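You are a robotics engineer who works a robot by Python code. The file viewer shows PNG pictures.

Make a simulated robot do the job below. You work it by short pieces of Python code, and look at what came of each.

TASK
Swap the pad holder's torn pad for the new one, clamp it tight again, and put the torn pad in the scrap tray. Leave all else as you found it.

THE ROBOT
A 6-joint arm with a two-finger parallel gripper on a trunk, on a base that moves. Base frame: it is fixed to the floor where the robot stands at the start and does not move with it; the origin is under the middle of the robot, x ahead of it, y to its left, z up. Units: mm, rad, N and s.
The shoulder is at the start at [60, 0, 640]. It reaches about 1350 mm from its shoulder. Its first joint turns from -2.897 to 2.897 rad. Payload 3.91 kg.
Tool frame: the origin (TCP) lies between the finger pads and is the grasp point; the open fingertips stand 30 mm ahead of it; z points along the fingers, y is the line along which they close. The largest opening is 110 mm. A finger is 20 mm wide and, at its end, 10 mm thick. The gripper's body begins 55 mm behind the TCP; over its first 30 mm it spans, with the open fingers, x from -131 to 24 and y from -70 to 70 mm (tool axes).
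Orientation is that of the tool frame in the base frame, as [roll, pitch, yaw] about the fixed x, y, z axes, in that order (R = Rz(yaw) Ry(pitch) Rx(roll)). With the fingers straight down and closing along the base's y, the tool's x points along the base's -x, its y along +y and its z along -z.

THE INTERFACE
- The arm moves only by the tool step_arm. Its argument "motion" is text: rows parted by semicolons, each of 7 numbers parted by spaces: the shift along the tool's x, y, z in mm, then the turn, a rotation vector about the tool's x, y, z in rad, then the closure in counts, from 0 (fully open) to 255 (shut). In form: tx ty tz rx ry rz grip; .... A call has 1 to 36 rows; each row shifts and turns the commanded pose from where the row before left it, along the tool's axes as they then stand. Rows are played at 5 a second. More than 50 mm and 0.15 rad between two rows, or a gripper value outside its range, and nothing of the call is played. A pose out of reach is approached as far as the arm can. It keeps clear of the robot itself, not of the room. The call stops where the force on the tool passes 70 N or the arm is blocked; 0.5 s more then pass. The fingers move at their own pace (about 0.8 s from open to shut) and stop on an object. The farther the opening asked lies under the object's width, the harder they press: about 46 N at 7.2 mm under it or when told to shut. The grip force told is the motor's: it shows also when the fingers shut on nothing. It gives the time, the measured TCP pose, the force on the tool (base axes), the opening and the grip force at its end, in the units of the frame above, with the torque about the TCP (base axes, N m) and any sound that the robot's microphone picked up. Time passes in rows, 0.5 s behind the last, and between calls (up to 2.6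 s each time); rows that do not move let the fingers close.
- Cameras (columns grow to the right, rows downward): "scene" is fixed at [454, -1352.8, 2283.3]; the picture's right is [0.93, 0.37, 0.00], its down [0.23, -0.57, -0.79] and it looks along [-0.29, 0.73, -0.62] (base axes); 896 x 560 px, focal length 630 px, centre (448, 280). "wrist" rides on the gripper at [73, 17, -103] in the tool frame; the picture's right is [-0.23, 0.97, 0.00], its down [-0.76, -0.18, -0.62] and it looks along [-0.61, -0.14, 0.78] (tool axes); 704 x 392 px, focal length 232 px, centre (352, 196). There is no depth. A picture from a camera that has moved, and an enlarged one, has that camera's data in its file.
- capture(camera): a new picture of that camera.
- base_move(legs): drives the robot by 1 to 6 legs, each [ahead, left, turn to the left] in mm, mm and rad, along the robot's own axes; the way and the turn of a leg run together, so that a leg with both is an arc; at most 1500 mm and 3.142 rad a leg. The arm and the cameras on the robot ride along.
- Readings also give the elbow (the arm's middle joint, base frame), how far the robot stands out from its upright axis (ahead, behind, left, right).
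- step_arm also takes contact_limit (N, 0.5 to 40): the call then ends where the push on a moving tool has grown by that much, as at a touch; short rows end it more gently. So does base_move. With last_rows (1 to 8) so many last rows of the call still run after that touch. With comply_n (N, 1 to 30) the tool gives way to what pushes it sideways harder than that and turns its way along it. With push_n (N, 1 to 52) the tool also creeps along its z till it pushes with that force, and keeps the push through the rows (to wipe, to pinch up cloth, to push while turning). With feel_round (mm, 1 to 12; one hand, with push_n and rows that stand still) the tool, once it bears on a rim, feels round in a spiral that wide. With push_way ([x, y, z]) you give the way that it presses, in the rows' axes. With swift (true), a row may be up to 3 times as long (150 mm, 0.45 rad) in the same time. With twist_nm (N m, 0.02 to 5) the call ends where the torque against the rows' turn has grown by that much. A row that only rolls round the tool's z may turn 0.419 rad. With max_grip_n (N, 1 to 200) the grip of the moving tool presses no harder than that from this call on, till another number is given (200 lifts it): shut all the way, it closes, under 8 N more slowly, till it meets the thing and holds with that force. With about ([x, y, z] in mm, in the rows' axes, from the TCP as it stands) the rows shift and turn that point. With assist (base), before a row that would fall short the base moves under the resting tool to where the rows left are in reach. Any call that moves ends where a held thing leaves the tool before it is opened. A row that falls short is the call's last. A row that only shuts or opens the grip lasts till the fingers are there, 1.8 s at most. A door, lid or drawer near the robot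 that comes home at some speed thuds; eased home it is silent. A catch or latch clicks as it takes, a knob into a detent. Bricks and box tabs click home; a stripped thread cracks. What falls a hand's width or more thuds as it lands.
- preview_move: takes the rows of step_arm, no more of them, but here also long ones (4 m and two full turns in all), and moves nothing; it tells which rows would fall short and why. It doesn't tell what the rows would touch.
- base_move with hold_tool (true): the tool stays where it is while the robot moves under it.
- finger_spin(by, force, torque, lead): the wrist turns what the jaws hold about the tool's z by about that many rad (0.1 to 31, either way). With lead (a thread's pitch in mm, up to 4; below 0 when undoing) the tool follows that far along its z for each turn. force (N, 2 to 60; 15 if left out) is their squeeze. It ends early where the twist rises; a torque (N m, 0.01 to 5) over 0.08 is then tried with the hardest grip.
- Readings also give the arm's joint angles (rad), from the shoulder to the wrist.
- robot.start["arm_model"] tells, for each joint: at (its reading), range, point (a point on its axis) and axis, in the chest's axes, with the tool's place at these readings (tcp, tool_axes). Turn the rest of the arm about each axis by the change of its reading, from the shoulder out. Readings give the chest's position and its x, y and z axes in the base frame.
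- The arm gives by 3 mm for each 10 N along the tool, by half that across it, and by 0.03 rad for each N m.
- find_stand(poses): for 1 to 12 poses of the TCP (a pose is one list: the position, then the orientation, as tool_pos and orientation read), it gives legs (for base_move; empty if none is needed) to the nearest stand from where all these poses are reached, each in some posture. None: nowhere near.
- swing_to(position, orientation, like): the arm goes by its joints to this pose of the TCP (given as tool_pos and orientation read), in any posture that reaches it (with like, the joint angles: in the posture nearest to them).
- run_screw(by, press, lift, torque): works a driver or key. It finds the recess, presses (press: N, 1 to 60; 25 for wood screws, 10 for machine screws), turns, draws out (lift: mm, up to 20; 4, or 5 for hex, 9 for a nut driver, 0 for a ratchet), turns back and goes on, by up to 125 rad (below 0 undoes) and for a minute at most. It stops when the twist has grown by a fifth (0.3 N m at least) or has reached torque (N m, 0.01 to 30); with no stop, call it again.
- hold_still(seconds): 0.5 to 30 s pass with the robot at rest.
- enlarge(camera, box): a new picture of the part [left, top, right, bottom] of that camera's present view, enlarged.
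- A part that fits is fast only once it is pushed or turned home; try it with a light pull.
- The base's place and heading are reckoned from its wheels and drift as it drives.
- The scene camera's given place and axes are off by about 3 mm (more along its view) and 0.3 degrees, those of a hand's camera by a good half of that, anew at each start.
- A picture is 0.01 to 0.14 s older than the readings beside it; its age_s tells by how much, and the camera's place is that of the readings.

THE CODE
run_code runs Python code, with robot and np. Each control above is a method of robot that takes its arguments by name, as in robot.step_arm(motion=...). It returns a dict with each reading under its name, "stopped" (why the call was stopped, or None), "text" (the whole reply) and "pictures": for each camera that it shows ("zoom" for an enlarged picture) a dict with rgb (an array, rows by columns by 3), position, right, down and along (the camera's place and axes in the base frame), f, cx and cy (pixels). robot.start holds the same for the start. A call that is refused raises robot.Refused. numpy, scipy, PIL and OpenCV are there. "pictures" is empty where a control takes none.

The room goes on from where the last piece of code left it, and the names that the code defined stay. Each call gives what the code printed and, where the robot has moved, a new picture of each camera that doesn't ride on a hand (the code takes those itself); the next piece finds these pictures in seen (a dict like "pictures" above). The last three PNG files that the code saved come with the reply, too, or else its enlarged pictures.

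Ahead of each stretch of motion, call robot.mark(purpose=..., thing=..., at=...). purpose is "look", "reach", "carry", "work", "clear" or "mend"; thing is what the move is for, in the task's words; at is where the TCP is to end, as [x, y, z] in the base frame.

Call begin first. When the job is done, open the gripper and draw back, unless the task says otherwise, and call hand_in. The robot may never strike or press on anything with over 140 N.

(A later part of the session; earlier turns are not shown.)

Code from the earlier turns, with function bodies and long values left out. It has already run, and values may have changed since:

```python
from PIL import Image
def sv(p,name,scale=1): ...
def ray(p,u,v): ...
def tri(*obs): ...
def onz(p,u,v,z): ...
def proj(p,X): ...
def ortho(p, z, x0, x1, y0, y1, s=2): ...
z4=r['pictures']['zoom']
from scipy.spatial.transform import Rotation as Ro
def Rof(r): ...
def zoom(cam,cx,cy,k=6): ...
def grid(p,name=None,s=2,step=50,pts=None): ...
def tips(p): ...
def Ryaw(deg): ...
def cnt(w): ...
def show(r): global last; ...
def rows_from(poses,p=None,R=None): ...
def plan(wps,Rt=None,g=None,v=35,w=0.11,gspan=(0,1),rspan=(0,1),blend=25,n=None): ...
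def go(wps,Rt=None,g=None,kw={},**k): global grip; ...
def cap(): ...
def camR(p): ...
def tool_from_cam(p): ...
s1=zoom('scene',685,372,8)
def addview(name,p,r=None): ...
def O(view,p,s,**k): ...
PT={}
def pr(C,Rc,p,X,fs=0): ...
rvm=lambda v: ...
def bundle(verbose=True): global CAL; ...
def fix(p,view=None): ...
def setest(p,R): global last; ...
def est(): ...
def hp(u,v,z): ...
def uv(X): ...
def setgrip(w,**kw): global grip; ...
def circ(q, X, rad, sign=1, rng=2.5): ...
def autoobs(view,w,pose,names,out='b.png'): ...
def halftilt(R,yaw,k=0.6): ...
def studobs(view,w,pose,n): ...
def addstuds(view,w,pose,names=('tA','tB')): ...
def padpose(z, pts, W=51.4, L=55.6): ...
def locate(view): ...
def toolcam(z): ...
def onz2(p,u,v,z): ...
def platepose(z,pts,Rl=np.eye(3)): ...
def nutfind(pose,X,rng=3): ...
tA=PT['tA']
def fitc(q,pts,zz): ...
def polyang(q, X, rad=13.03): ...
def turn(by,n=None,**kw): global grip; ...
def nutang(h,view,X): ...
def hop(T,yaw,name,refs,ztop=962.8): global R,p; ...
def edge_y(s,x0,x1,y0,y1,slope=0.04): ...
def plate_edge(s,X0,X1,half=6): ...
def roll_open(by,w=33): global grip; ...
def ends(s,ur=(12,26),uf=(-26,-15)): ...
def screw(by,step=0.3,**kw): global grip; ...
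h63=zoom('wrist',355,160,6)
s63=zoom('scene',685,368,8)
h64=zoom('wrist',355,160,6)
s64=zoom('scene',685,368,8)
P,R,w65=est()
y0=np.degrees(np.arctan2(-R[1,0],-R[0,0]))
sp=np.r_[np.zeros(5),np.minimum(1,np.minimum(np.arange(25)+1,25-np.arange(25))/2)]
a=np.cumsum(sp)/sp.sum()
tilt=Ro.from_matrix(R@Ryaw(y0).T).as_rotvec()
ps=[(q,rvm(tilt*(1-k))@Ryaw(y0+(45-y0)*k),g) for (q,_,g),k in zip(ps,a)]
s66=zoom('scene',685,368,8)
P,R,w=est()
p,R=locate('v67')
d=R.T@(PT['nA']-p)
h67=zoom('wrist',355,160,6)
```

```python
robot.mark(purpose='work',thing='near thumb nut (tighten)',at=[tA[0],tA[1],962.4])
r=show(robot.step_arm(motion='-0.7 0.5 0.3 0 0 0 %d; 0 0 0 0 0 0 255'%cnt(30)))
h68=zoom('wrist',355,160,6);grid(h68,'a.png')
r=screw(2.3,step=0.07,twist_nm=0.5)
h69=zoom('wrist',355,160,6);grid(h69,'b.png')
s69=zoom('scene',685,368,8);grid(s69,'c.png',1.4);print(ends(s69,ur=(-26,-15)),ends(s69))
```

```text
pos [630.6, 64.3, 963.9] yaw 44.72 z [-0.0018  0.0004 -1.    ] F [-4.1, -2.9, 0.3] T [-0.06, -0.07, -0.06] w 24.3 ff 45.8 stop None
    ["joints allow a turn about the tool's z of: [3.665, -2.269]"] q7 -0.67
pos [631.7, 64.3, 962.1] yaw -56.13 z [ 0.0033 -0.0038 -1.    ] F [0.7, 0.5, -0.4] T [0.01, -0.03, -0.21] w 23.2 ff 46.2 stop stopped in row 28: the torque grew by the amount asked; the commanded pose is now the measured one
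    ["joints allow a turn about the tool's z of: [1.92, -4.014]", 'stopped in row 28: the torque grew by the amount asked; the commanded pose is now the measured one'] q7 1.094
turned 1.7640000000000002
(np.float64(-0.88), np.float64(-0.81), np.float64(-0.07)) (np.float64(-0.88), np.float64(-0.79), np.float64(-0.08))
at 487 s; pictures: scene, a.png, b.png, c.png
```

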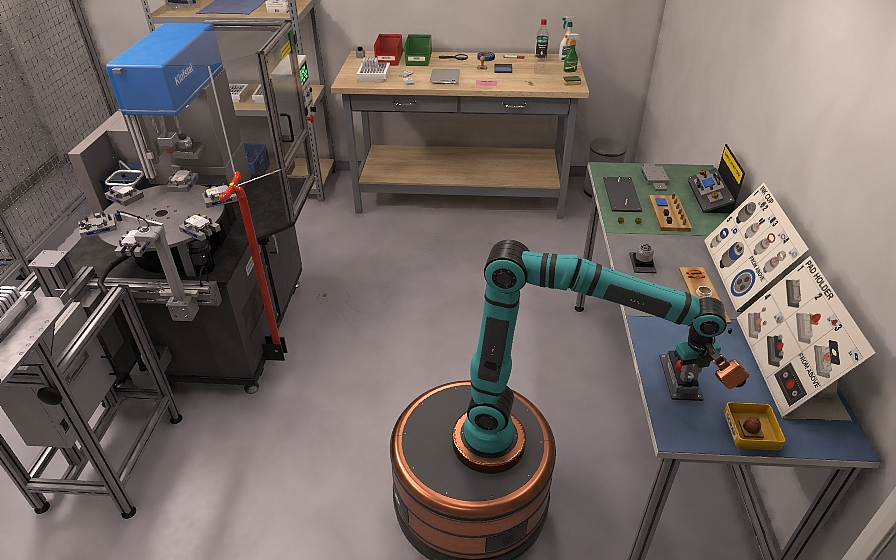

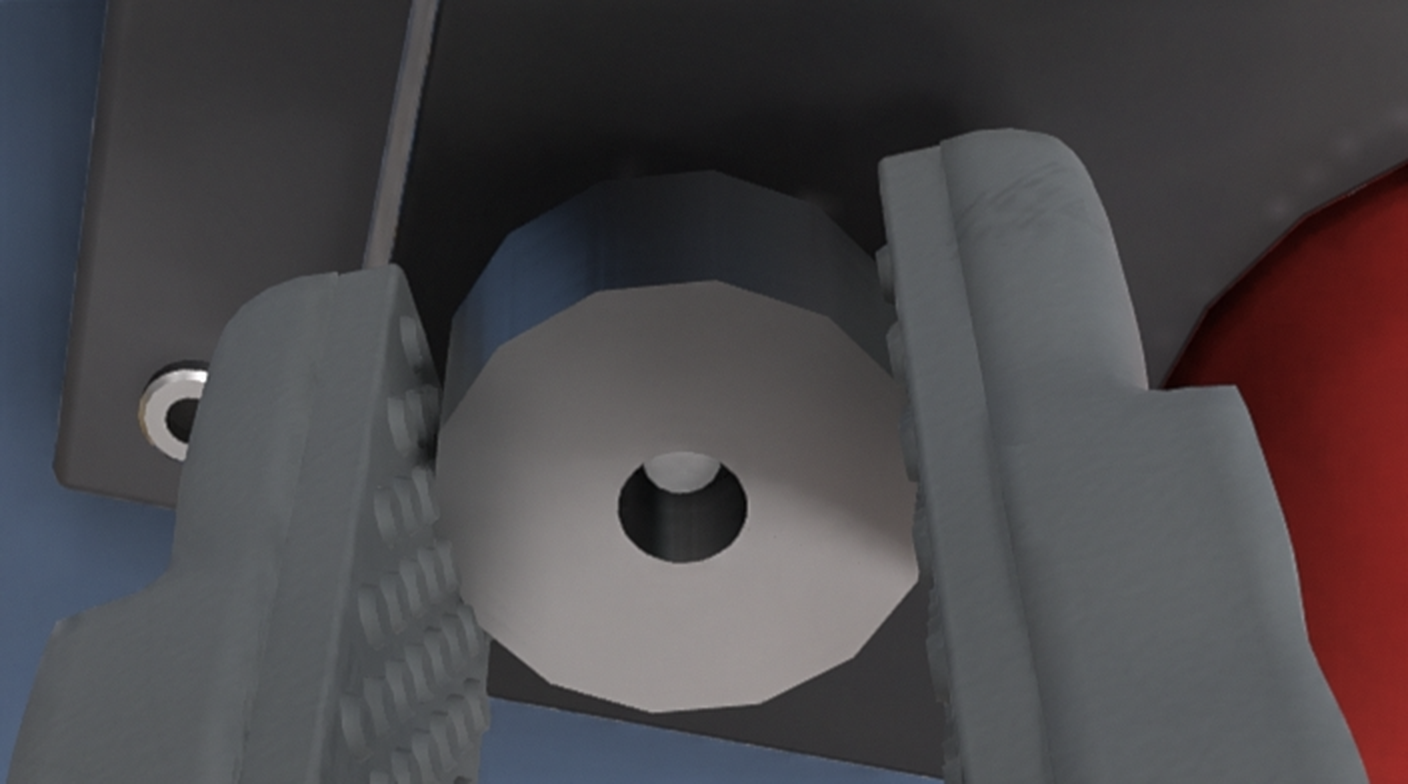

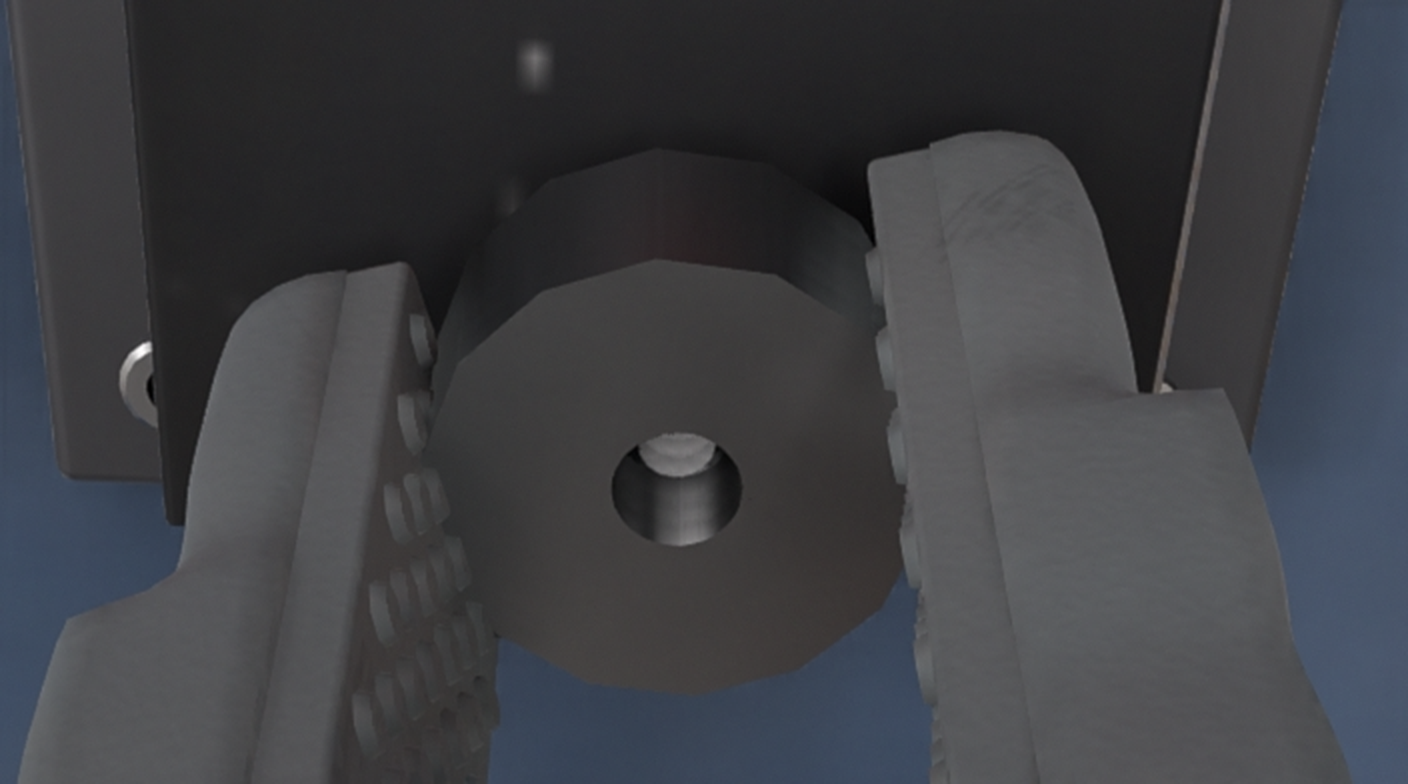

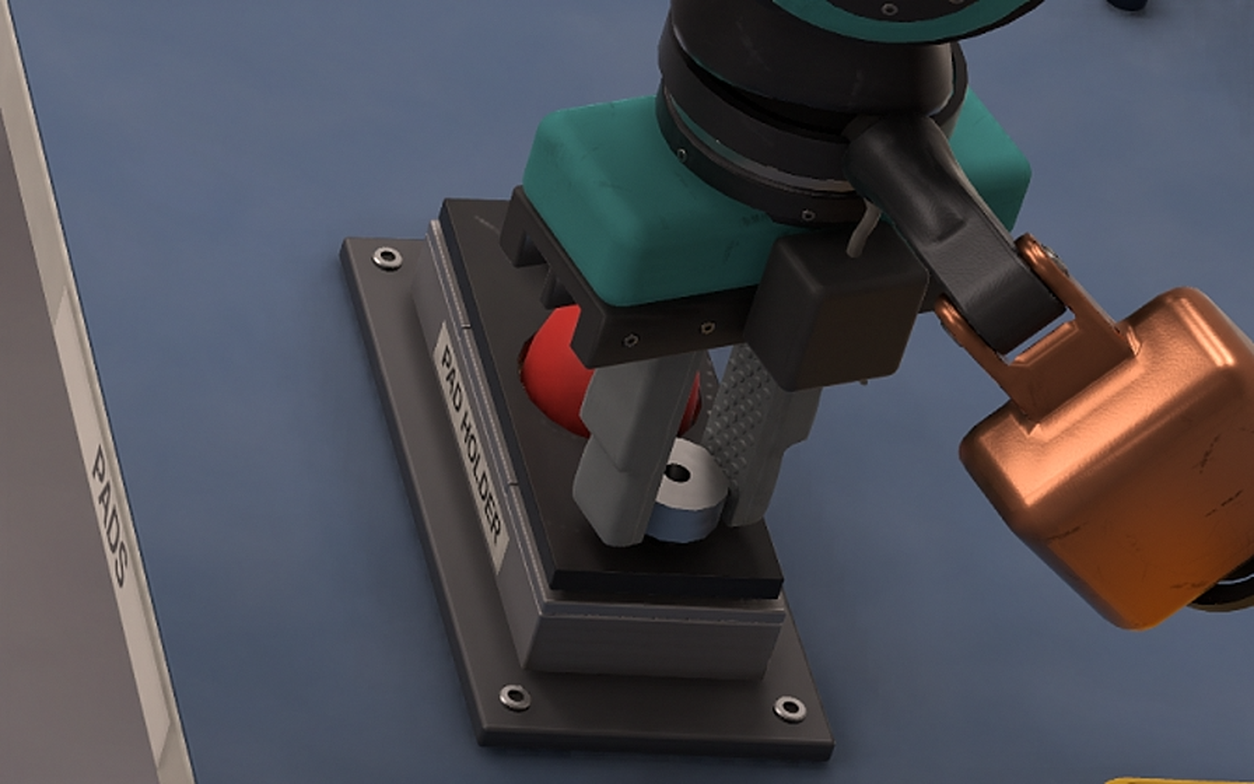

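```python
robot.mark(purpose='clear',thing='pad holder',at=[560,-90,1080])
setgrip(42)
P,R,_=est();setest(P,R)
r=go([[P[0],P[1],1040],[560,-90,1080]],None,0,v=28,blend=35,gspan=(0.2,0.8))
sF=zoom('scene',686,374,9);grid(sF,'a.png',1.4);print(ends(sF),ends(s1))
for n in('nA','nB'):
    c_,px_,rr,fr=circ(fix(sF,'sc'),PT[n],3.3,rng=1.5);print(n,uv(c_))
zF=robot.enlarge(camera='scene',box=[600,280,890,475])['pictures']['zoom']
Image.fromarray(np.vstack([z4['rgb'],zF['rgb']])).save('b.png')
grid(cap(),'c.png')
```

```text
pos [631.8, 64.1, 961.8] yaw -55.55 z [ 0.0023 -0.0045 -1.    ] F [0.1, 0.0, 0.2] T [-0.02, -0.01, -0.02] w 42.1 ff 0.0 stop None
    ['mean force: [-0.15, 0.04, 0.07]', "joints allow a turn about the tool's z of: [1.92, -4.014]"] q7 1.086
cam [631.5  62.5 961.7] est [631.65  63.29 961.75] yaw -55.60 [ 0.0013 -0.006  -1.    ]
pos [560.4, -88.2, 1078.7] yaw -55.67 z [ 0.0018 -0.0072 -1.    ] F [-0.9, -1.0, 0.7] T [-0.02, 0.01, 0.02] w 110.1 ff 0.1 stop None
    ["joints allow a turn about the tool's z of: [2.094, -3.665]"] q7 0.796
(np.float64(0.72), np.float64(-0.43), np.float64(1.15)) (np.float64(-0.07), np.float64(0.17), np.float64(-0.24))
nA [  1.32 -52.41 945.8 ]
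nB [  0.92  51.24 945.78]
at 490 s; pictures: scene, a.png, b.png, c.png
```

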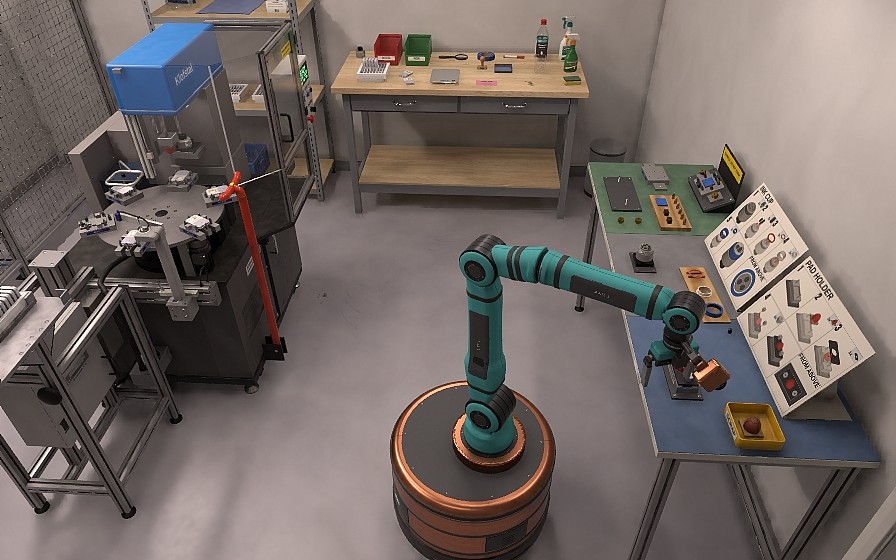

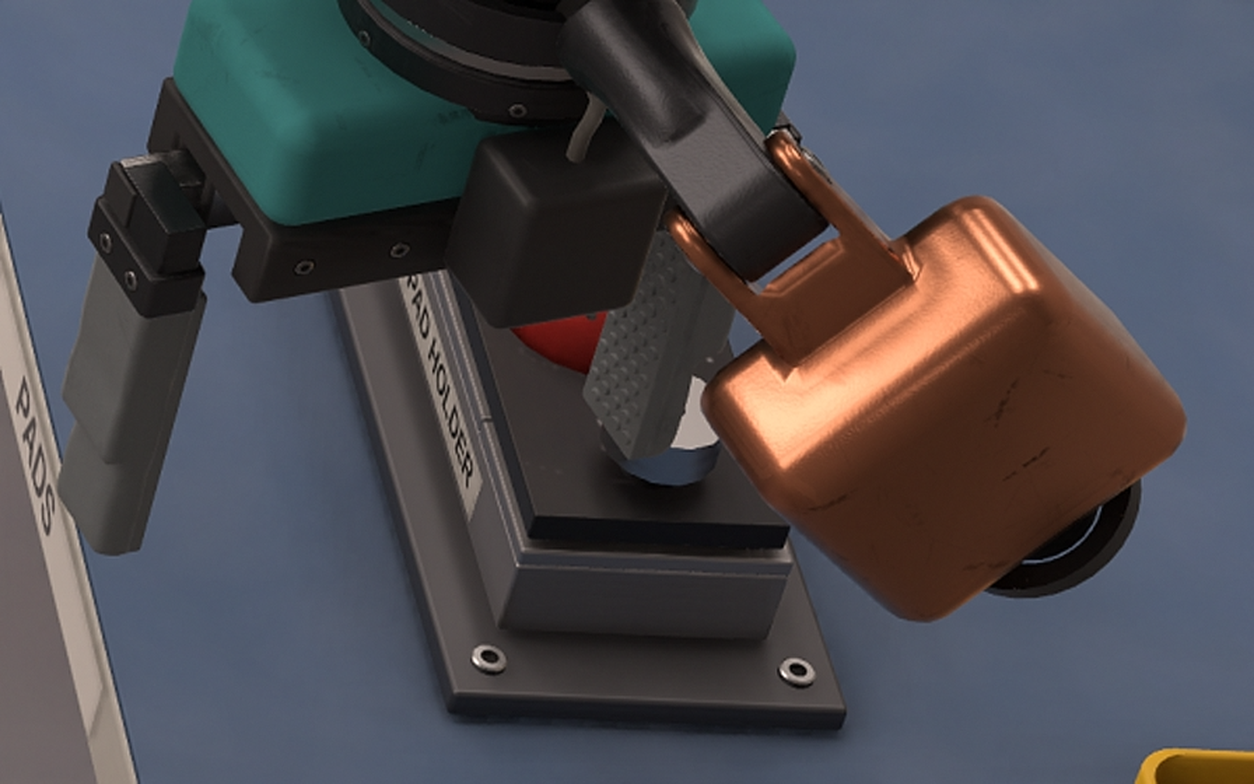

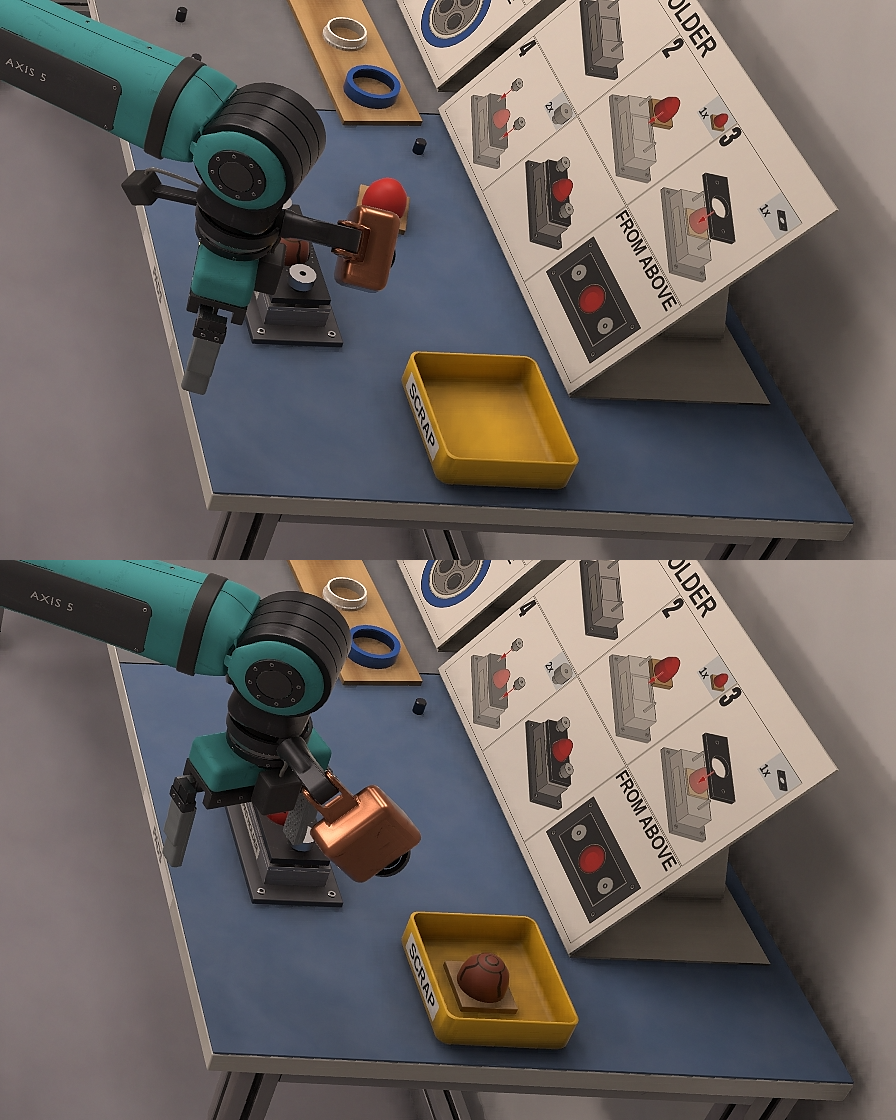

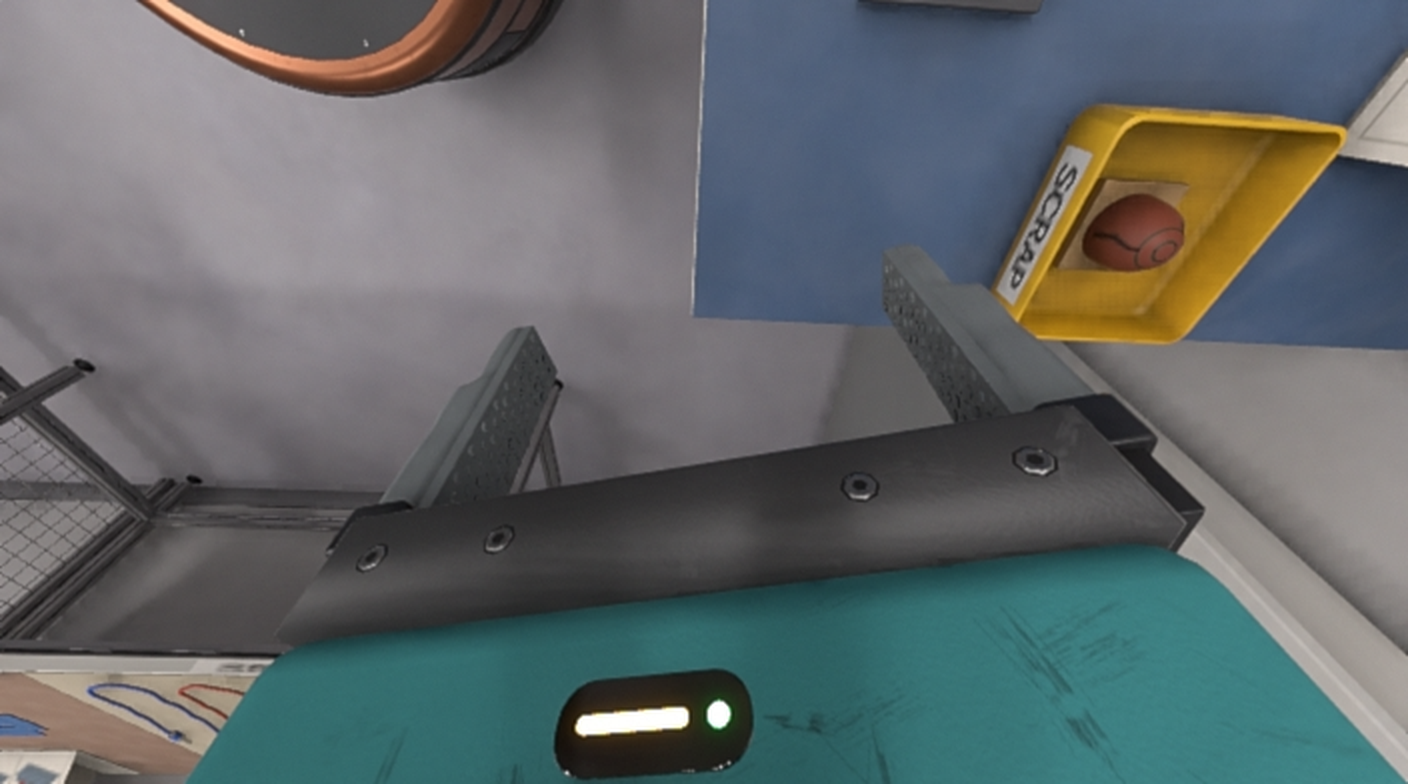

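Request:
hand_in()

```text
Handed in.
```

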